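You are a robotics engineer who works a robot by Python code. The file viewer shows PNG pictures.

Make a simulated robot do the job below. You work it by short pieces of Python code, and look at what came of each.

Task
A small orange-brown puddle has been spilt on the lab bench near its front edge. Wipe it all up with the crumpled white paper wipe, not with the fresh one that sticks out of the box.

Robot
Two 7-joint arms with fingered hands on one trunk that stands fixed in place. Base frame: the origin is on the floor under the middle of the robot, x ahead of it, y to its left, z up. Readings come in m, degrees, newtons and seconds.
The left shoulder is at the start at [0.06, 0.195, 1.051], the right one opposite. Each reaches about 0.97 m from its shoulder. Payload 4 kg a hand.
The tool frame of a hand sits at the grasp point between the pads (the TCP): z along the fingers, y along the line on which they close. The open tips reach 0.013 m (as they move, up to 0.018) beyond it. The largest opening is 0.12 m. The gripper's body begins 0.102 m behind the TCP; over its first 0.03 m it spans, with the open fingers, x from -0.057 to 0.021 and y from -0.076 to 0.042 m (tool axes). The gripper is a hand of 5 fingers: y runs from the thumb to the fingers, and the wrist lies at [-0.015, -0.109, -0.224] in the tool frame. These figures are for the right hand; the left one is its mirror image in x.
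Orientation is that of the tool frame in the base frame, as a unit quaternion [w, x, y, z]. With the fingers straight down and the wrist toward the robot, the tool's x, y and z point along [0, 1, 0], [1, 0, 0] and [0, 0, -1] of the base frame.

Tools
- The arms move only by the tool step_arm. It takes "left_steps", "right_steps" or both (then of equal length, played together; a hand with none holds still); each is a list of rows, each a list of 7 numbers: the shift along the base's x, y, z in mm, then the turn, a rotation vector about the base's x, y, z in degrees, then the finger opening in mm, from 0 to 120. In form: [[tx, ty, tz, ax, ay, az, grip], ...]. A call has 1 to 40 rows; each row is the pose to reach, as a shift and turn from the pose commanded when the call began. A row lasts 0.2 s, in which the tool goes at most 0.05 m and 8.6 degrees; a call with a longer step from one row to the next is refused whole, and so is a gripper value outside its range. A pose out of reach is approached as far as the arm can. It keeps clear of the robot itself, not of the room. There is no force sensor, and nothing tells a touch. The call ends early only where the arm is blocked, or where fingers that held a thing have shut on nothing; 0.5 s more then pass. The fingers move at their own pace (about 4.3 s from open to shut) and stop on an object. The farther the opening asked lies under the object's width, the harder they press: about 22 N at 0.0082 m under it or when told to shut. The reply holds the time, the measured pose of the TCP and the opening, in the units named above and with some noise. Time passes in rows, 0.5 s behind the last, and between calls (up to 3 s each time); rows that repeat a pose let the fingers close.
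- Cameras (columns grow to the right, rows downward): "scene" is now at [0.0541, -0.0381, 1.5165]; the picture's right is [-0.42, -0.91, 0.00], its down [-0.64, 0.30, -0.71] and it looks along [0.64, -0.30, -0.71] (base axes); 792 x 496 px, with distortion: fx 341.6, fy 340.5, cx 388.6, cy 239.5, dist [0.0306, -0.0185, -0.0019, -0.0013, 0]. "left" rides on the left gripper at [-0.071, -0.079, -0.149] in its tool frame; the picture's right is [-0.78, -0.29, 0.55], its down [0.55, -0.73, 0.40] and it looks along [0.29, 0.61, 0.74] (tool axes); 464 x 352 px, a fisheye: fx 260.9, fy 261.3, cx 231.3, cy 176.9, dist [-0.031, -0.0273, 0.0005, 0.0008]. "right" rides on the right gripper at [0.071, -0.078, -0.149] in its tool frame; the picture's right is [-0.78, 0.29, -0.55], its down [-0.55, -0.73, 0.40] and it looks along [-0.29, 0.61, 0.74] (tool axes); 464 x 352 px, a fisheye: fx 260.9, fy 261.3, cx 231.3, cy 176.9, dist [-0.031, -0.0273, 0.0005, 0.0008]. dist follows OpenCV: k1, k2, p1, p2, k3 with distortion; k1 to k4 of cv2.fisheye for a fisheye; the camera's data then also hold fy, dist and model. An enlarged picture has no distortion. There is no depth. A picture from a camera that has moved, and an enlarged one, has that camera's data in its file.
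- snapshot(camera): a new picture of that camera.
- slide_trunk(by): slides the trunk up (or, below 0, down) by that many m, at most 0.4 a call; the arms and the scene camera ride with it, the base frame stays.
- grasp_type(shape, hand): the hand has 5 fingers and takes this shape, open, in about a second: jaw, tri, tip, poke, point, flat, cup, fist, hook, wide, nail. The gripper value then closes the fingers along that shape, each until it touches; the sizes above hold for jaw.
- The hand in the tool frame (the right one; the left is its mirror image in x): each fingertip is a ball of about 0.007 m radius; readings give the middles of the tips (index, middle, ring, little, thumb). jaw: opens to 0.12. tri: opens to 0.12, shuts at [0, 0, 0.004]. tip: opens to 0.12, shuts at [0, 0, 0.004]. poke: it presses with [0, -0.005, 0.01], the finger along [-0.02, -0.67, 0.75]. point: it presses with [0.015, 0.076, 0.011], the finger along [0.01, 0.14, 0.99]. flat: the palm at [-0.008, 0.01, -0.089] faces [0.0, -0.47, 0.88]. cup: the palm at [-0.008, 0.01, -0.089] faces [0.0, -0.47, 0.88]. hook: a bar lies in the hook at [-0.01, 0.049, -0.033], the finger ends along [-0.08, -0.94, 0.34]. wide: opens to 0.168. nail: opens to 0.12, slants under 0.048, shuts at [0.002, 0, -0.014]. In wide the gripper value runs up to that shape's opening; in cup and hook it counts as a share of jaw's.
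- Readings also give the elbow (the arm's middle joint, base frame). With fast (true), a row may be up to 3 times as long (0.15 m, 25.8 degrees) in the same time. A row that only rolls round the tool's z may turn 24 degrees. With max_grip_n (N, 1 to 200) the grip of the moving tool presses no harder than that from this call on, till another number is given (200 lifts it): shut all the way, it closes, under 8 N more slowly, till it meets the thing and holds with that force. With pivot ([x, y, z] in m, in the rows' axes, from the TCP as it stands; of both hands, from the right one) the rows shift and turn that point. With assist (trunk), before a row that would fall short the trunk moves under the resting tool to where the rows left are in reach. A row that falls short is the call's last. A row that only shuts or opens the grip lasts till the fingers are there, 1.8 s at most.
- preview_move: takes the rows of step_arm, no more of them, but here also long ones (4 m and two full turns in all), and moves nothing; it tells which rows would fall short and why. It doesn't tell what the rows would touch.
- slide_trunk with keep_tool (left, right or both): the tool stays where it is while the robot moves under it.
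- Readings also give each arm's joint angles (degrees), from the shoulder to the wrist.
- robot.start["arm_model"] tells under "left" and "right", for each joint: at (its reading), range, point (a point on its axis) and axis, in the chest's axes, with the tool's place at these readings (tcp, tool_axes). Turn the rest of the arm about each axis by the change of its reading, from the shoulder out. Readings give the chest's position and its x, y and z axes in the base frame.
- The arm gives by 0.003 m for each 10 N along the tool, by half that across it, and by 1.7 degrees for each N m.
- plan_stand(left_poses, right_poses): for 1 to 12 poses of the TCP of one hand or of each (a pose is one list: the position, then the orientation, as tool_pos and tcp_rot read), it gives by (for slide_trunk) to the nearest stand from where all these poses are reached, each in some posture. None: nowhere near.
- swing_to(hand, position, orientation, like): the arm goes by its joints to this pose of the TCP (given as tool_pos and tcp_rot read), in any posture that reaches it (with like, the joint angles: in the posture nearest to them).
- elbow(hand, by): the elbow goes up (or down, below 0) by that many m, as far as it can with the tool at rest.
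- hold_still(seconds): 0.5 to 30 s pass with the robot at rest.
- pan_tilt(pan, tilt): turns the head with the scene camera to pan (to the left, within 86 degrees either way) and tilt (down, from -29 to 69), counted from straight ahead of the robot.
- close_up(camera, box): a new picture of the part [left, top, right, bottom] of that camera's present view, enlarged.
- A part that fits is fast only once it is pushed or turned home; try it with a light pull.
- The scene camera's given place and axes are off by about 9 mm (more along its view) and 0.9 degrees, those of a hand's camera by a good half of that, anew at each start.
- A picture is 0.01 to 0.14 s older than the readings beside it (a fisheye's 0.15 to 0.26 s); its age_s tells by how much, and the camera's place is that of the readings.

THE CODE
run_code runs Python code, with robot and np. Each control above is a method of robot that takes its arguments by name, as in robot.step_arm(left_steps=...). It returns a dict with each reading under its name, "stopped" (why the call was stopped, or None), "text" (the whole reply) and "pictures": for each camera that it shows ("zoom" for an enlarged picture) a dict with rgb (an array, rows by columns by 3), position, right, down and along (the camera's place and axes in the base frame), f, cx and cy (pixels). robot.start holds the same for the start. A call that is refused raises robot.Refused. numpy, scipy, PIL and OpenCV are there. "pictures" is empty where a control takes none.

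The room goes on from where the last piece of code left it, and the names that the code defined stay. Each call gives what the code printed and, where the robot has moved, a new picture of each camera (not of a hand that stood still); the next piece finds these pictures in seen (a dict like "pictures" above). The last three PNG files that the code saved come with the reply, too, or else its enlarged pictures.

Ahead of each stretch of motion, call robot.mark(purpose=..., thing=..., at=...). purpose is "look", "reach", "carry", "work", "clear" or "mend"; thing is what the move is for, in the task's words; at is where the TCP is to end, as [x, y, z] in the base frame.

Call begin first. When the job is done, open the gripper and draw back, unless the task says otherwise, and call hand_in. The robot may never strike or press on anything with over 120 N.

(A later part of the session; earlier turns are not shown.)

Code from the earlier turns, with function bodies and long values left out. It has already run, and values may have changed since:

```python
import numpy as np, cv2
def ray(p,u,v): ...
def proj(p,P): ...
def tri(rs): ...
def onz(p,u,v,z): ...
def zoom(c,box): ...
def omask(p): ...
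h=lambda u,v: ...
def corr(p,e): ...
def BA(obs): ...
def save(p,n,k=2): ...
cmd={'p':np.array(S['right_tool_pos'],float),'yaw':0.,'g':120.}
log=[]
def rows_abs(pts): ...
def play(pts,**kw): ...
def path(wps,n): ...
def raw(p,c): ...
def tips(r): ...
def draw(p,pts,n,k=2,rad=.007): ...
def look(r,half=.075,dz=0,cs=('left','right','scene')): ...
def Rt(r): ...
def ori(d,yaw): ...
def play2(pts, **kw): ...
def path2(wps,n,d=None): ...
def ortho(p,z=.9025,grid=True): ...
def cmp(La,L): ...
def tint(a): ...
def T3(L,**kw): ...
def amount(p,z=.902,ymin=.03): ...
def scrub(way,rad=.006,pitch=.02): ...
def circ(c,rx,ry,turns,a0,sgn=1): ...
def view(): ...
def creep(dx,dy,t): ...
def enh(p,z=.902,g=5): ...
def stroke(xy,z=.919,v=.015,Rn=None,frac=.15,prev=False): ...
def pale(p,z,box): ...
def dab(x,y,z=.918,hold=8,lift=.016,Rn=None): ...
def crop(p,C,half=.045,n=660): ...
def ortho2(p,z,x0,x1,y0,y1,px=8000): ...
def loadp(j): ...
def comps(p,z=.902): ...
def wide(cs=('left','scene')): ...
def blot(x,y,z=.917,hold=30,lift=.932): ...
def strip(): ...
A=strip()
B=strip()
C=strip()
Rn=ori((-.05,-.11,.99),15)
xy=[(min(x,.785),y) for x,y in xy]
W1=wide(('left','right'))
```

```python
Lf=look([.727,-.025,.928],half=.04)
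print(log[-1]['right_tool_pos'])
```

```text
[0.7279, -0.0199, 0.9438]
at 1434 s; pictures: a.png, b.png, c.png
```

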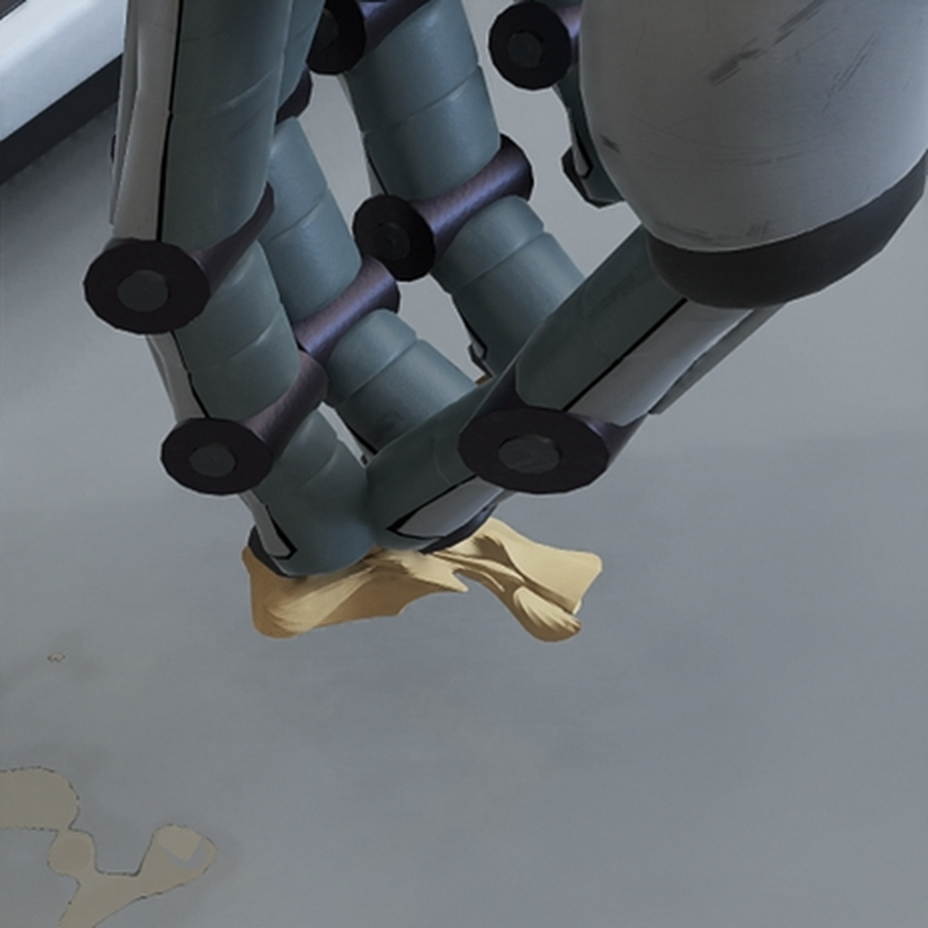

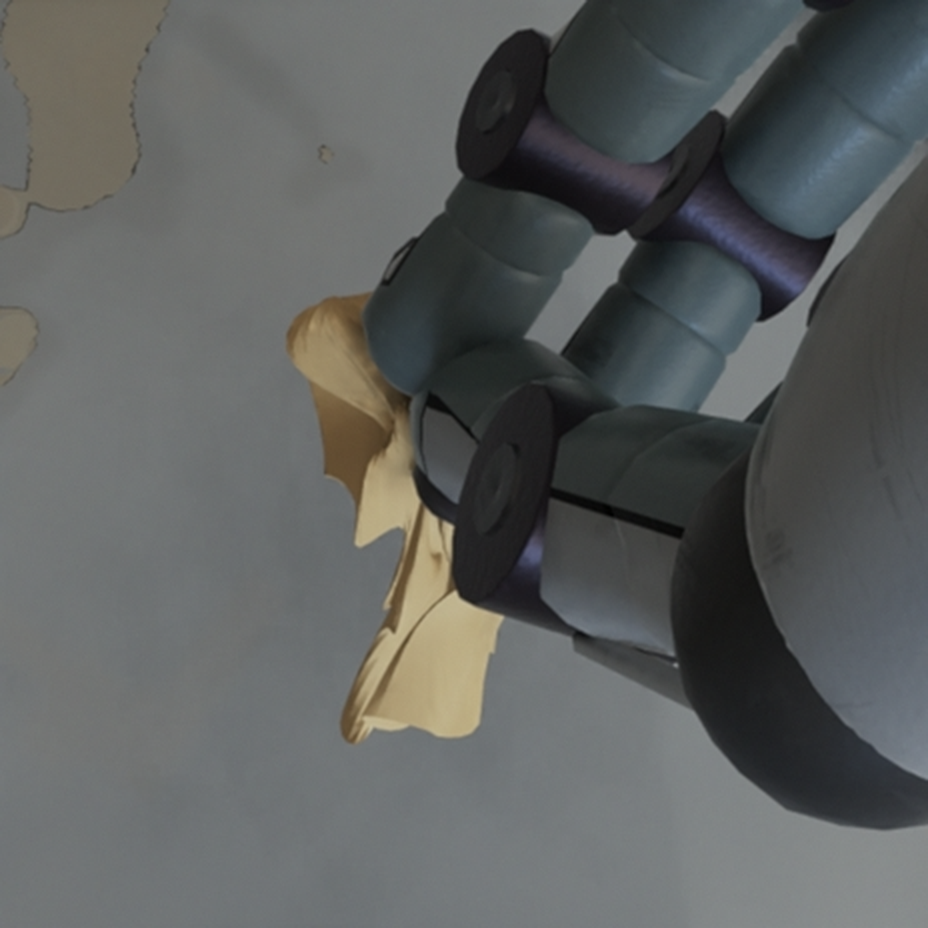

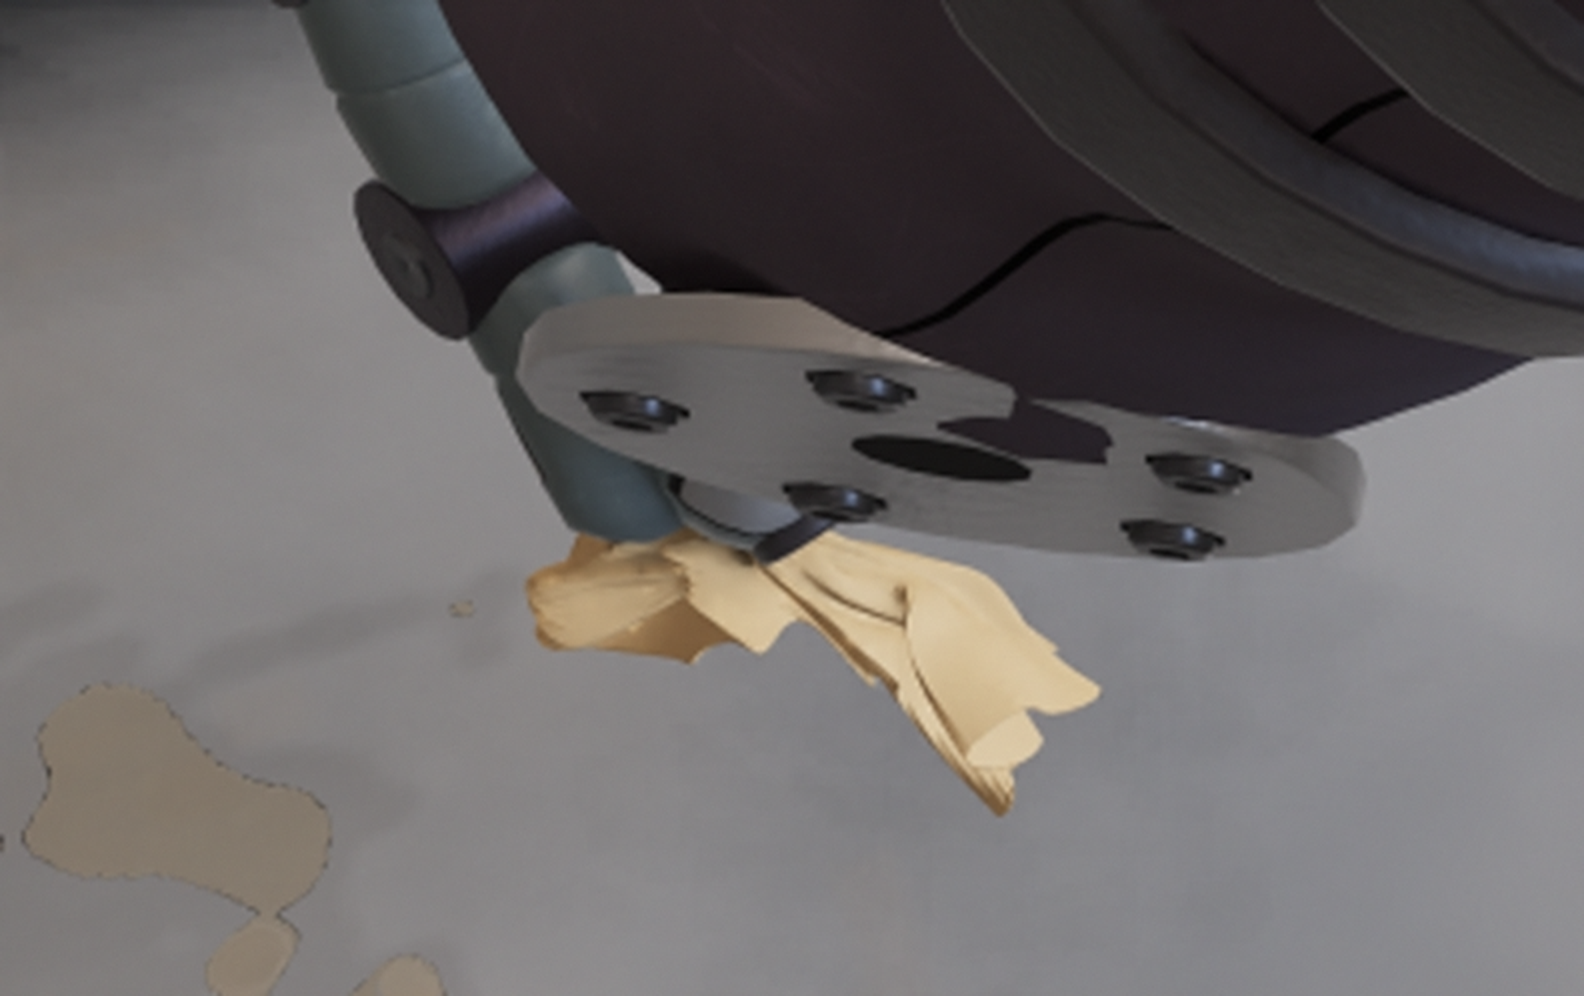

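```python
def triF(F,Lf,ref=0):
    for k,v in F.items():
        rs=[]
        for p,q in [(Lf[c],np.array(q)/2) for c,q in zip(('left','right','scene'),v) if q]:
            d=np.array(p['along'])+(q[0]-p['cx'])/p['f']*np.array(p['right'])+(q[1]-p['cy'])/p['f']*np.array(p['down']);rs.append((np.array(p['position']),d/np.linalg.norm(d)))
        X,e=tri(rs);print(k,X-ref,np.round(np.array(e)*1000,1))
triF({'tailtip':((578,628),(352,742),(1003,815)),'tailcorner':((600,560),(475,733),(1100,690)),'flap':((398,614),(325,474),(692,662)),'knob':((465,590),(358,546),(762,653)),'lobe':((268,635),(290,340),(543,645)),'mid':(None,(387,608),(873,685))},Lf,cmd['p'])
```

```text
tailtip [-0.0279 -0.0126 -0.0303] [1.  1.9 0.9]
tailcorner [-0.0202 -0.0219 -0.0287] [1.8 1.6 1. ]
flap [-0.0181  0.0064 -0.0152] [1.4 1.9 1.1]
knob [-0.0229  0.0011 -0.0119] [1.4 1.9 1. ]
lobe [-0.0078  0.0165 -0.0184] [1.4 2.7 1.5]
mid [-0.0245 -0.0061 -0.0155] [0.7 0.7]
at 1434 s; pictures: none, as the robot has not moved
```

```python
off=np.array([.024,.017])
w=[(0.704,0.030),(0.704,0.098),(0.711,0.10),(0.711,0.018),(0.718,0.016),(0.718,0.126),(0.725,0.128),(0.725,0.022)]
w=[tuple(np.array(a)+off) for a in w]
robot.mark(purpose='work',thing='wipe the puddle with the crumpled paper wipe',at=[*map(float,w[0]),.9225])
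r=play2(path2([[.729,.025,.938,0,0,0,2],[*w[0],.9225,0,0,0,2]],9))
r=stroke(w[1:],z=.9225,v=.009)
Lf=look(r,half=.05,dz=-.015,cs=('left','right'));A=np.hstack([Lf[c]['rgb'] for c in Lf])
robot.mark(purpose='work',thing='wipe the puddle with the crumpled paper wipe',at=[.75,-.01,.945])
r=play2(path2([[.749,.033,.936,0,0,0,2],[.75,-.01,.945,0,0,0,2]],8))
W2=wide(('left','right'));save(A,'a',2)
```

```text
stopped None t 1435.9 cmd [0.728  0.047  0.9225] pos [0.7293, 0.0456, 0.9232] roterr [ 0.1164  0.1712 -0.1741] grip 0.0
[[0.0067, 0.0019, 0.0058], [-0.0109, 0.0014, 0.0047], [-0.0261, 0.0001, -0.0003], [-0.0425, 0.0032, -0.0158], [-0.0013, -0.0045, 0.005]] [-35.4, 47.2, -17.8, 93.9, -58.4, 8.3, 61.9] [0.2946, -0.121, 1.3012]
stopped None t 1443.4 cmd [0.728  0.1111 0.9225] pos [0.7266, 0.111, 0.9219] roterr [ 0.1164  0.1712 -0.1741] grip 0.0
[[0.0067, 0.0019, 0.0058], [-0.0109, 0.0014, 0.0047], [-0.0261, 0.0001, -0.0003], [-0.0425, 0.0032, -0.0158], [-0.0013, -0.0045, 0.005]] [-37.9, 52.2, -14.6, 87.8, -59.4, 13.3, 66.3] [0.3045, -0.0899, 1.2876]
stopped None t 1451.0 cmd [0.735  0.0633 0.9225] pos [0.7329, 0.0629, 0.9241] roterr [ 0.1375  0.0109 -0.1793] grip 0.0
[[0.0067, 0.0019, 0.0058], [-0.0109, 0.0014, 0.0047], [-0.0261, 0.0001, -0.0003], [-0.0425, 0.0032, -0.0158], [-0.0013, -0.0045, 0.005]] [-34.6, 48.9, -15.5, 91.2, -59.2, 10.3, 62.7] [0.3027, -0.1184, 1.2976]
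stopped None t 1458.6 cmd [0.742  0.0623 0.9225] pos [0.7401, 0.0608, 0.9223] roterr [ 0.1375  0.0109 -0.1793] grip 0.0
[[0.0067, 0.0019, 0.0058], [-0.0109, 0.0014, 0.0047], [-0.0261, 0.0001, -0.0003], [-0.0425, 0.0032, -0.0158], [-0.0013, -0.0045, 0.005]] [-32.8, 49.4, -13.3, 89.2, -58.2, 11.7, 60.5] [0.3106, -0.1223, 1.2926]
stopped None t 1466.3 cmd [0.742  0.1273 0.9225] pos [0.742, 0.1265, 0.923] roterr [ 0.2071  0.1016 -0.1725] grip 0.0
[[0.0067, 0.0019, 0.0058], [-0.0109, 0.0014, 0.0047], [-0.0261, 0.0001, -0.0003], [-0.0425, 0.0032, -0.0158], [-0.0013, -0.0045, 0.005]] [-35.1, 54.9, -9.8, 81.8, -58.2, 17.3, 63.1] [0.3165, -0.0897, 1.273]
stopped None t 1473.9 cmd [0.749  0.1031 0.9225] pos [0.7475, 0.1026, 0.9229] roterr [ 0.2071  0.1016 -0.1725] grip 0.0
[[0.0067, 0.0019, 0.0058], [-0.0109, 0.0014, 0.0047], [-0.0261, 0.0001, -0.0003], [-0.0425, 0.0032, -0.0158], [-0.0013, -0.0045, 0.005]] [-33.3, 53.4, -10.1, 83.1, -57.5, 15.9, 60.8] [0.3184, -0.102, 1.2751]
stopped None t 1481.5 cmd [0.749  0.039  0.9225] pos [0.7475, 0.0394, 0.9224] roterr [ 0.2071  0.1016 -0.1725] grip 0.0
[[0.0067, 0.0019, 0.0058], [-0.0109, 0.0014, 0.0047], [-0.0261, 0.0001, -0.0003], [-0.0425, 0.0032, -0.0158], [-0.0013, -0.0045, 0.005]] [-29.0, 48.2, -10.9, 89.6, -60.0, 11.7, 59.2] [0.3138, -0.1399, 1.2919]
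stopped None t 1484.7 cmd [ 0.75  -0.01   0.945] pos [0.7475, -0.0112, 0.9446] roterr [ 0.2071  0.1016 -0.1725] grip 0.0
[[0.0067, 0.0019, 0.0058], [-0.0109, 0.0014, 0.0047], [-0.0261, 0.0001, -0.0003], [-0.0425, 0.0032, -0.0158], [-0.0013, -0.0045, 0.005]] [-21.9, 42.7, -5.2, 91.7, -57.7, 13.7, 51.0] [0.3063, -0.1825, 1.3059]
at 1486 s; pictures: scene, right, b.png, c.png, a.png
```

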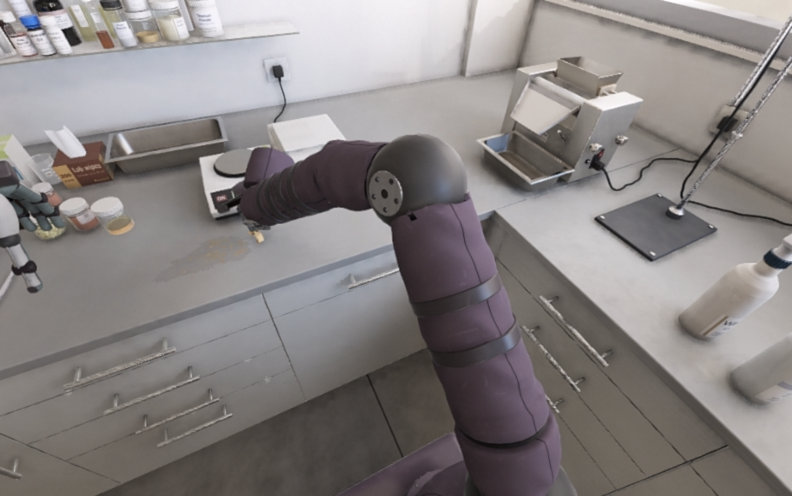

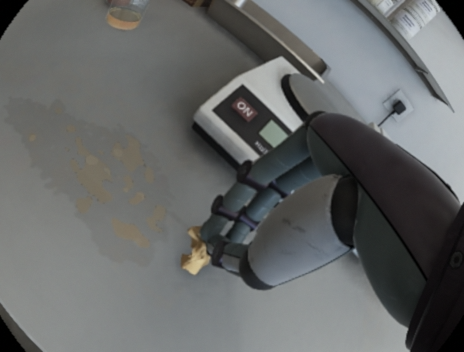

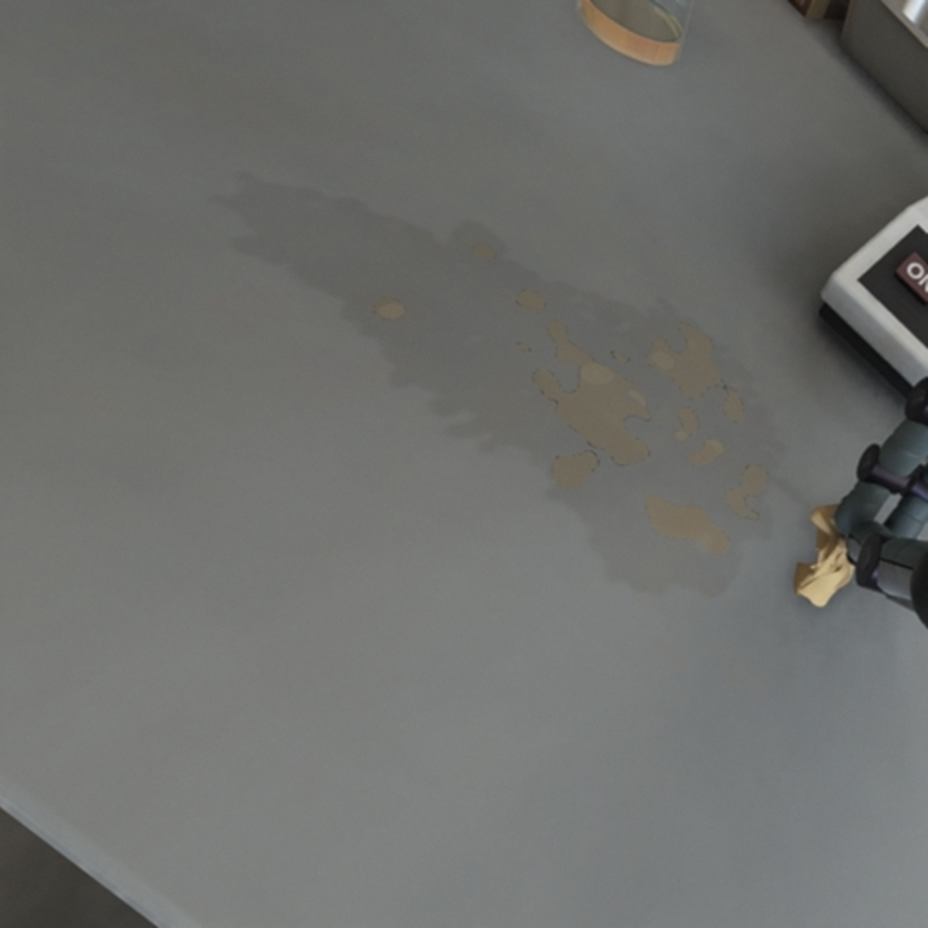

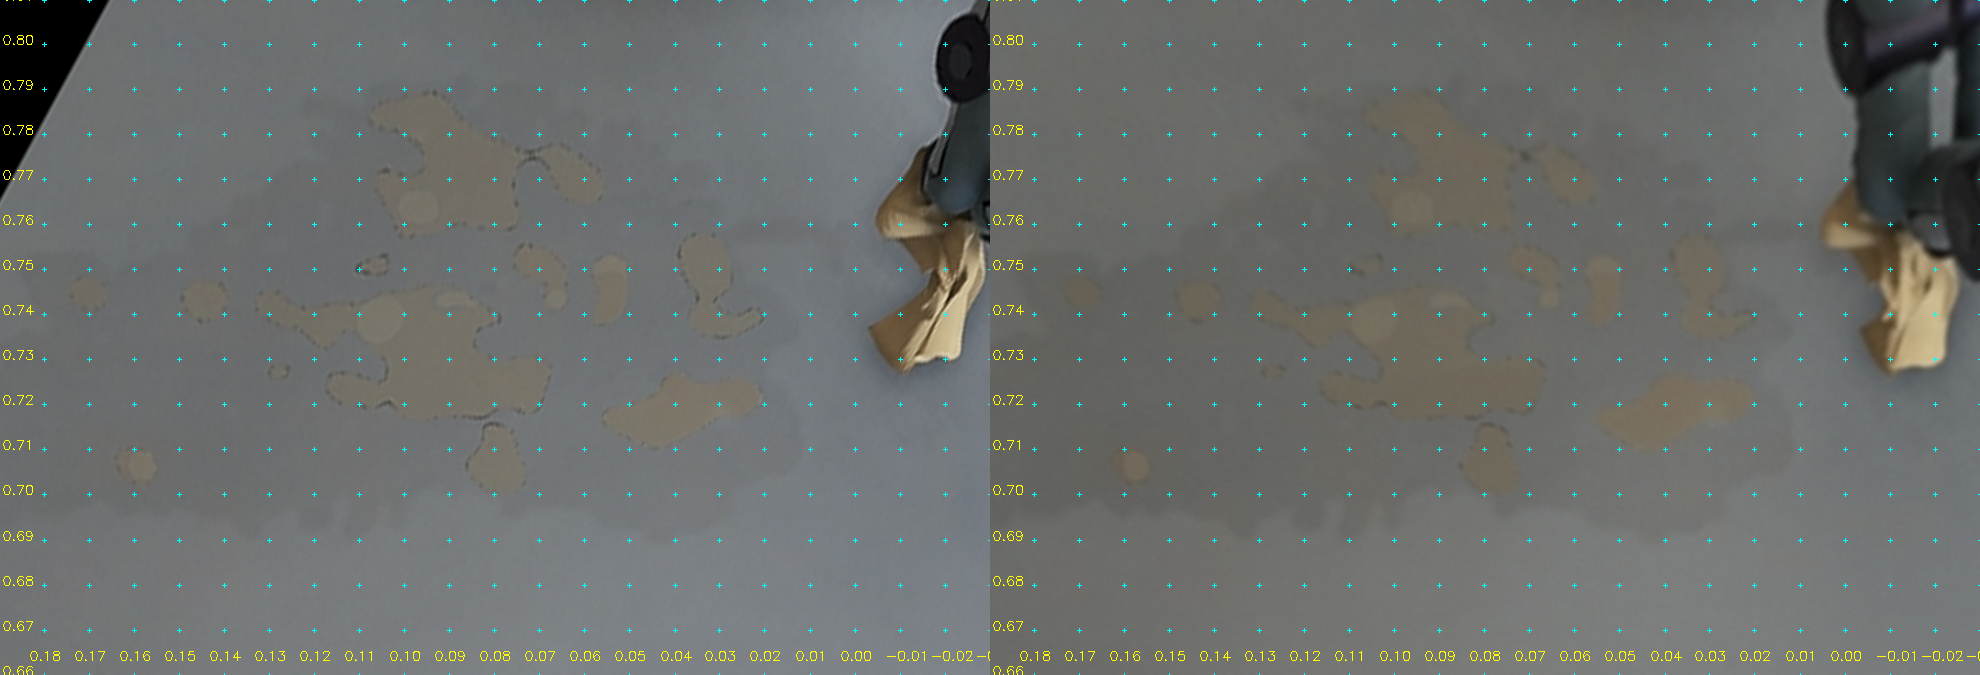

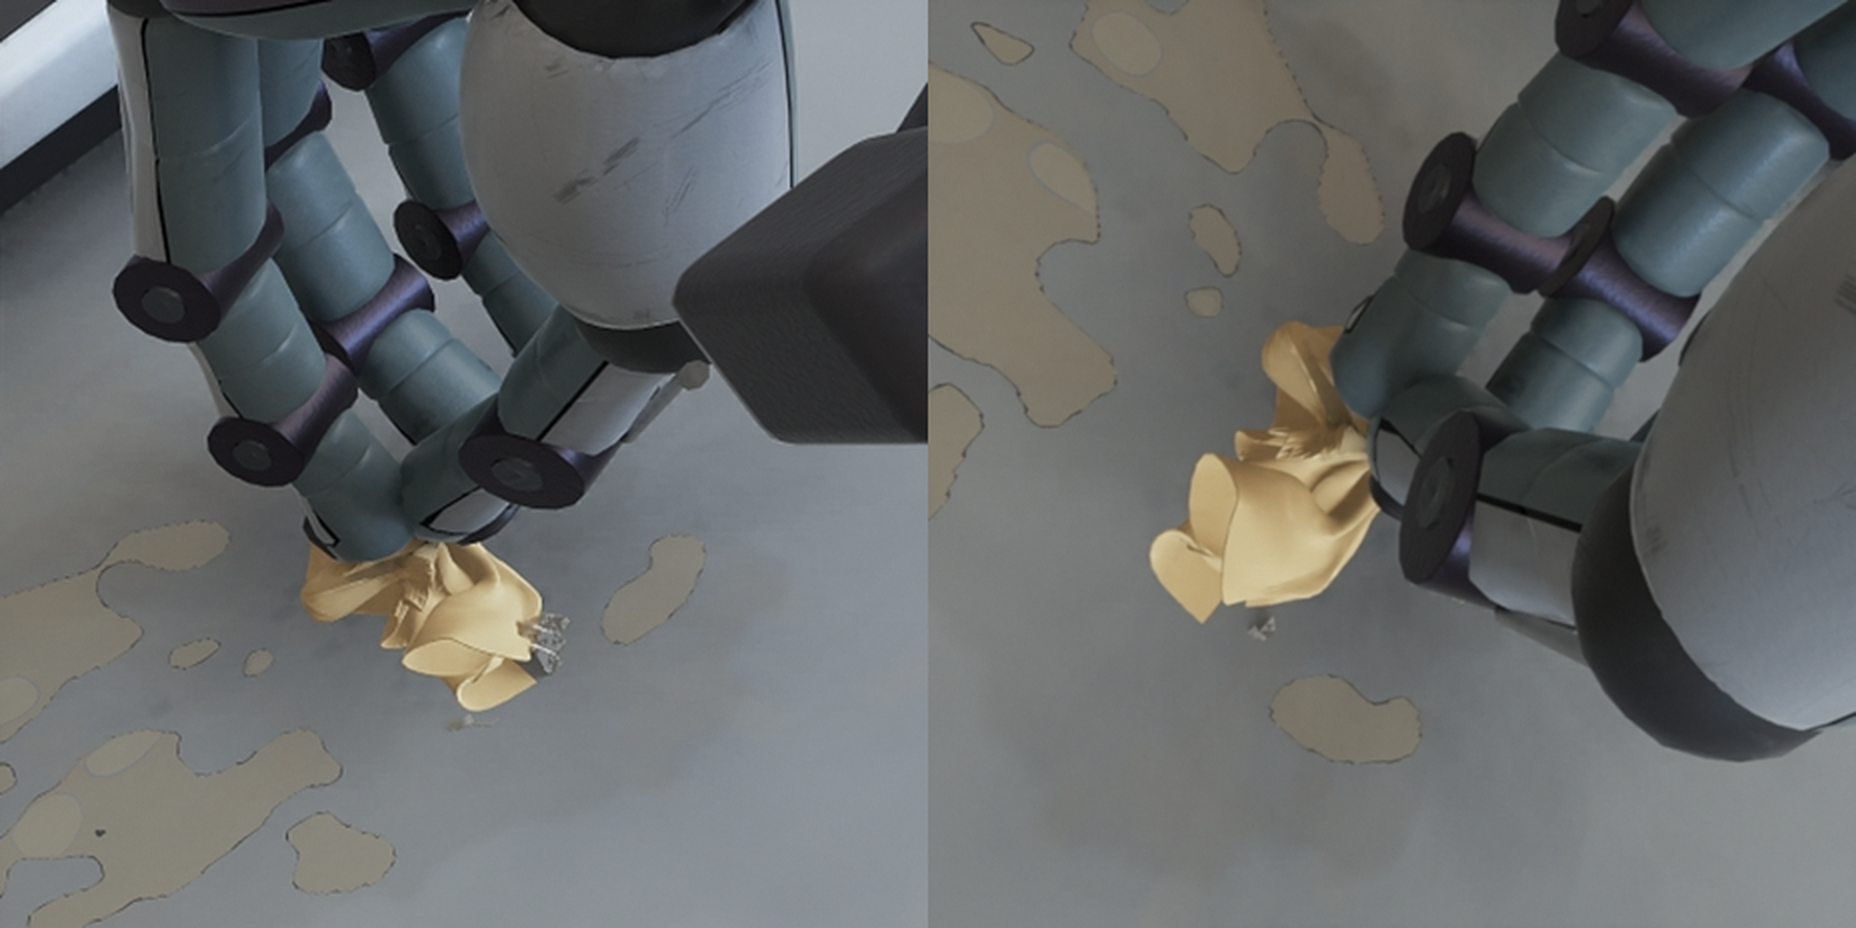

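```python
robot.mark(purpose='work',thing='blot the puddle with the crumpled paper wipe',at=[.744,.039,.9225])
r=play2(path2([[.745,.034,.936,0,0,0,2],[.744,.039,.9225,0,0,0,2]],8))
S_=[]
for hsec in (0,5,15,30):
    if hsec: robot.hold_still(seconds=hsec)
    Lf=look([.722,.04,.905],half=.035,cs=('left','right'));S_.append(np.vstack([Lf[c]['rgb'] for c in Lf]))
save(np.hstack(S_),'a',1)
```

```text
stopped None t 1488.0 cmd [0.744  0.039  0.9225] pos [0.7421, 0.0396, 0.9227] roterr [ 0.2057  0.0949 -0.0818] grip 0.0
[[0.0067, 0.0019, 0.0058], [-0.0109, 0.0014, 0.0047], [-0.0261, 0.0001, -0.0003], [-0.0425, 0.0032, -0.0158], [-0.0013, -0.0045, 0.005]] [-30.8, 47.8, -13.1, 90.8, -58.7, 10.5, 59.2] [0.3086, -0.1342, 1.2963]
at 1543 s; pictures: scene, right, b.png, a.png
```

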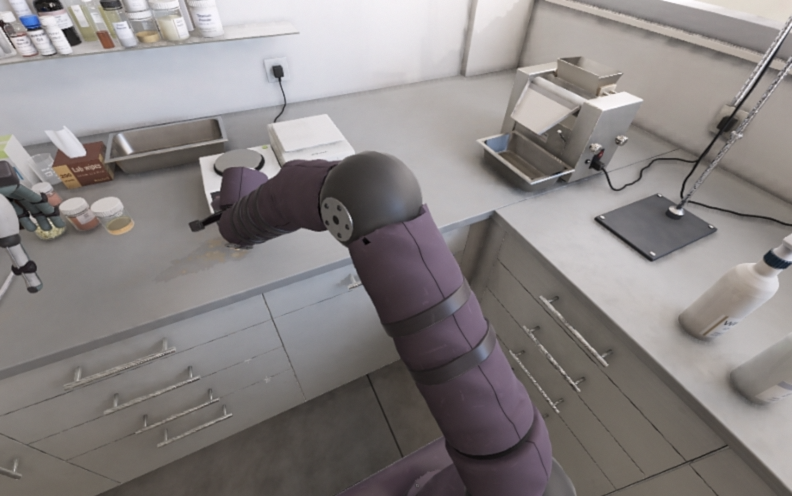

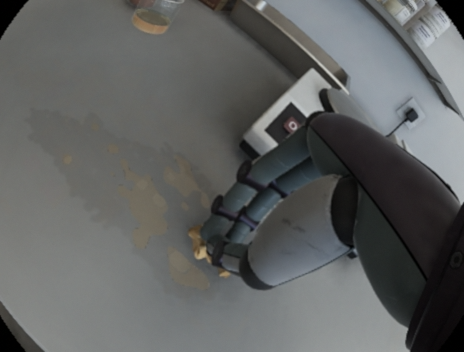

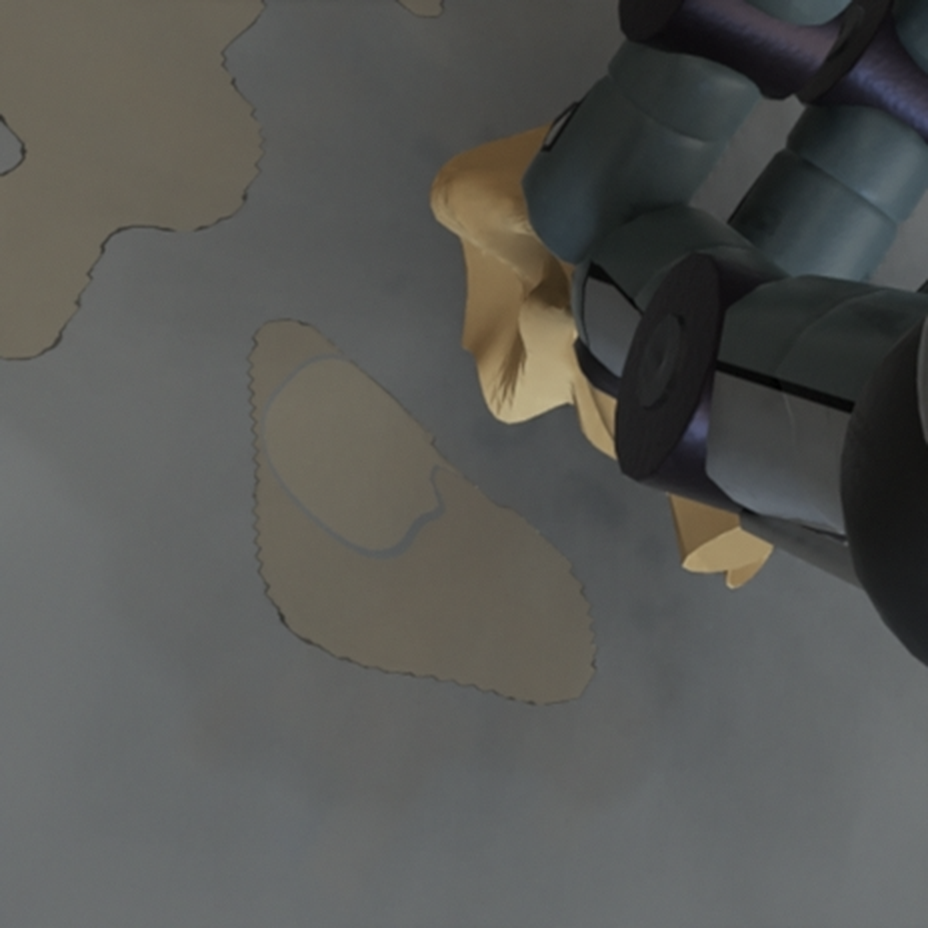

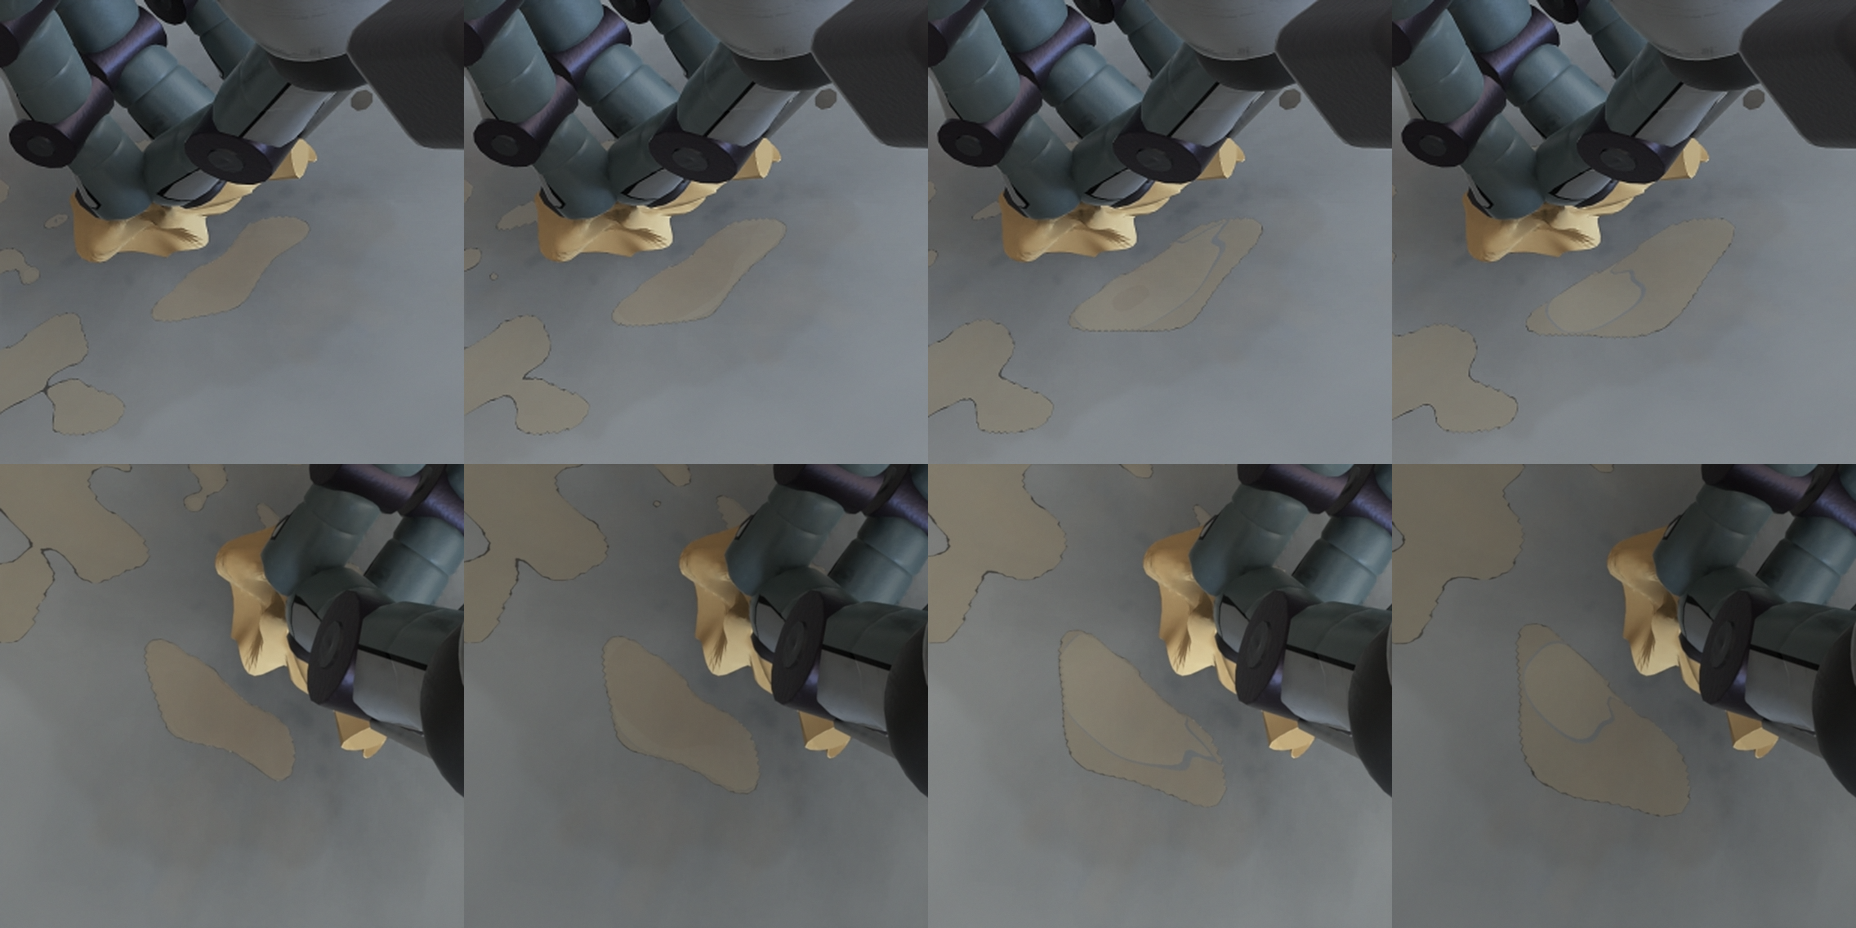

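```python
def total(p,z=.902,y0=.012):
    x0,x1,y1,px=.68,.80,.19,4000
    xs=x1-(np.arange(int(round((x1-x0)*px)))+.5)/px;ys=y1-(np.arange(int(round((y1-y0)*px)))+.5)/px
    XX,YY=np.meshgrid(xs,ys,indexing='ij');uv=proj(p,np.stack([XX.ravel(),YY.ravel(),np.full(XX.size,z)],1)).reshape(*XX.shape,2).astype(np.float32)
    a=cv2.GaussianBlur(cv2.remap(p['rgb'],uv[...,0],uv[...,1],cv2.INTER_LINEAR).astype(np.float32),(0,0),1.2)
    rb=2.2*np.log((a[...,0]+1)/(a[...,2]+1));d=rb-np.median(rb)
    return round(((d>.17)&(d<.85)).sum()/16)
print('before',total(W1['left']),total(W2['left']))
w=[(0.728,0.036),(0.722,0.05),(0.722,0.095),(0.731,0.10),(0.732,0.038),(0.740,0.036),(0.740,0.13),(0.748,0.135),(0.748,0.032),(0.756,0.032),(0.756,0.15),(0.764,0.14),(0.764,0.04),(0.772,0.05),(0.772,0.115),(0.780,0.115),(0.780,0.07),(0.788,0.078),(0.788,0.115),(0.76,0.10),(0.75,0.07)]
r=stroke(w,z=.9212,v=.011)
S_=[]
for hsec in (0,5,15,30):
    if hsec: robot.hold_still(seconds=hsec)
    Lf=look([.735,.068,.905],half=.04,cs=('left','right'));S_.append(np.vstack([Lf[c]['rgb'] for c in Lf]))
W3=wide(('left','right'));save(np.hstack(S_),'a',1)
```

```text
before 4036 2959
stopped None t 1551.8 cmd [0.728  0.0989 0.9212] pos [0.7272, 0.0967, 0.9228] roterr [ 0.0257  0.2409 -0.1757] grip 0.0
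[[0.0067, 0.0019, 0.0058], [-0.0109, 0.0014, 0.0047], [-0.0261, 0.0001, -0.0003], [-0.0425, 0.0032, -0.0158], [-0.0013, -0.0045, 0.005]] [-37.8, 51.2, -16.0, 89.4, -59.4, 11.7, 66.0] [0.3013, -0.0967, 1.293]
stopped None t 1560.0 cmd [0.74   0.0483 0.9212] pos [0.7392, 0.0469, 0.9218] roterr [ 0.1164  0.1712 -0.1741] grip 0.0
[[0.0067, 0.0019, 0.0058], [-0.0109, 0.0014, 0.0047], [-0.0261, 0.0001, -0.0003], [-0.0425, 0.0032, -0.0158], [-0.0013, -0.0045, 0.005]] [-32.4, 48.3, -14.5, 91.2, -59.1, 9.9, 60.8] [0.3057, -0.1309, 1.2978]
stopped None t 1568.3 cmd [0.743  0.1327 0.9212] pos [0.7422, 0.1323, 0.9199] roterr [ 0.1375  0.0109 -0.1793] grip 0.0
[[0.0076, 0.0059, 0.005], [-0.0105, 0.0028, 0.0042], [-0.0275, 0.003, 0.0001], [-0.0434, 0.0065, -0.0147], [-0.0005, -0.0035, 0.0026]] [-35.2, 55.6, -9.6, 80.9, -58.1, 17.7, 63.1] [0.3181, -0.0862, 1.268]
stopped None t 1576.5 cmd [0.748  0.0546 0.9212] pos [0.7458, 0.0552, 0.9231] roterr [ 0.1375  0.0109 -0.1793] grip 0.0
[[0.0076, 0.0059, 0.005], [-0.0105, 0.0028, 0.0042], [-0.0275, 0.003, 0.0001], [-0.0434, 0.0065, -0.0147], [-0.0008, -0.0052, 0.0025]] [-31.2, 49.4, -12.1, 88.4, -57.9, 12.1, 59.0] [0.3127, -0.1278, 1.2895]
stopped None t 1584.7 cmd [0.756  0.0873 0.9212] pos [0.755, 0.0864, 0.9221] roterr [ 0.2155  0.1068 -0.3329] grip 0.0
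[[0.0076, 0.0059, 0.005], [-0.0105, 0.0028, 0.0042], [-0.0275, 0.003, 0.0001], [-0.0434, 0.0065, -0.0147], [-0.001, -0.0038, 0.0033]] [-30.4, 52.8, -8.0, 83.1, -59.1, 16.1, 59.9] [0.3219, -0.1174, 1.2723]
stopped None t 1592.8 cmd [0.764  0.1299 0.9212] pos [0.7618, 0.1291, 0.9214] roterr [ 0.0452  0.0738 -0.0902] grip 0.0
[[0.0076, 0.0059, 0.005], [-0.0105, 0.0028, 0.0042], [-0.0275, 0.003, 0.0001], [-0.0434, 0.0065, -0.0147], [-0.001, -0.0038, 0.0033]] [-31.3, 57.7, -4.9, 75.4, -57.1, 20.9, 58.4] [0.3327, -0.1006, 1.2513]
stopped None t 1600.7 cmd [0.764  0.0462 0.9212] pos [0.7636, 0.0455, 0.9221] roterr [ 0.1459  0.0161 -0.3397] grip 0.0
[[0.0076, 0.0059, 0.005], [-0.0105, 0.0028, 0.0042], [-0.0275, 0.003, 0.0001], [-0.0434, 0.0065, -0.0147], [-0.001, -0.0038, 0.0033]] [-26.7, 50.7, -7.5, 84.5, -56.8, 14.5, 54.5] [0.325, -0.1397, 1.2774]
stopped None t 1608.7 cmd [0.772  0.1144 0.9212] pos [0.771, 0.1145, 0.9202] roterr [ 0.1375  0.0109 -0.1793] grip 0.0
[[0.0076, 0.0059, 0.005], [-0.0105, 0.0028, 0.0042], [-0.0275, 0.003, 0.0001], [-0.0434, 0.0065, -0.0147], [-0.001, -0.0038, 0.0033]] [-28.8, 57.7, -3.2, 74.5, -57.3, 21.2, 56.4] [0.3407, -0.1054, 1.2505]
stopped None t 1616.6 cmd [0.788  0.0965 0.9212] pos [0.7859, 0.0975, 0.9211] roterr [ 0.136   0.0041 -0.0886] grip 0.0
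[[0.0076, 0.0059, 0.005], [-0.0105, 0.0028, 0.0042], [-0.0275, 0.003, 0.0001], [-0.0434, 0.0065, -0.0147], [-0.001, -0.0038, 0.0033]] [-25.6, 58.2, -0.6, 71.8, -55.8, 22.4, 51.6] [0.3517, -0.1173, 1.2443]
stopped None t 1624.5 cmd [0.75   0.07   0.9212] pos [0.75, 0.0678, 0.9218] roterr [ 0.1375  0.0109 -0.1793] grip 0.0
[[0.0076, 0.0059, 0.005], [-0.0105, 0.0028, 0.0042], [-0.0275, 0.003, 0.0001], [-0.0434, 0.0065, -0.0147], [-0.001, -0.0038, 0.0033]] [-30.6, 50.9, -10.1, 86.4, -59.7, 13.8, 60.6] [0.322, -0.1204, 1.2859]
at 1675 s; pictures: scene, right, b.png, c.png, a.png
```

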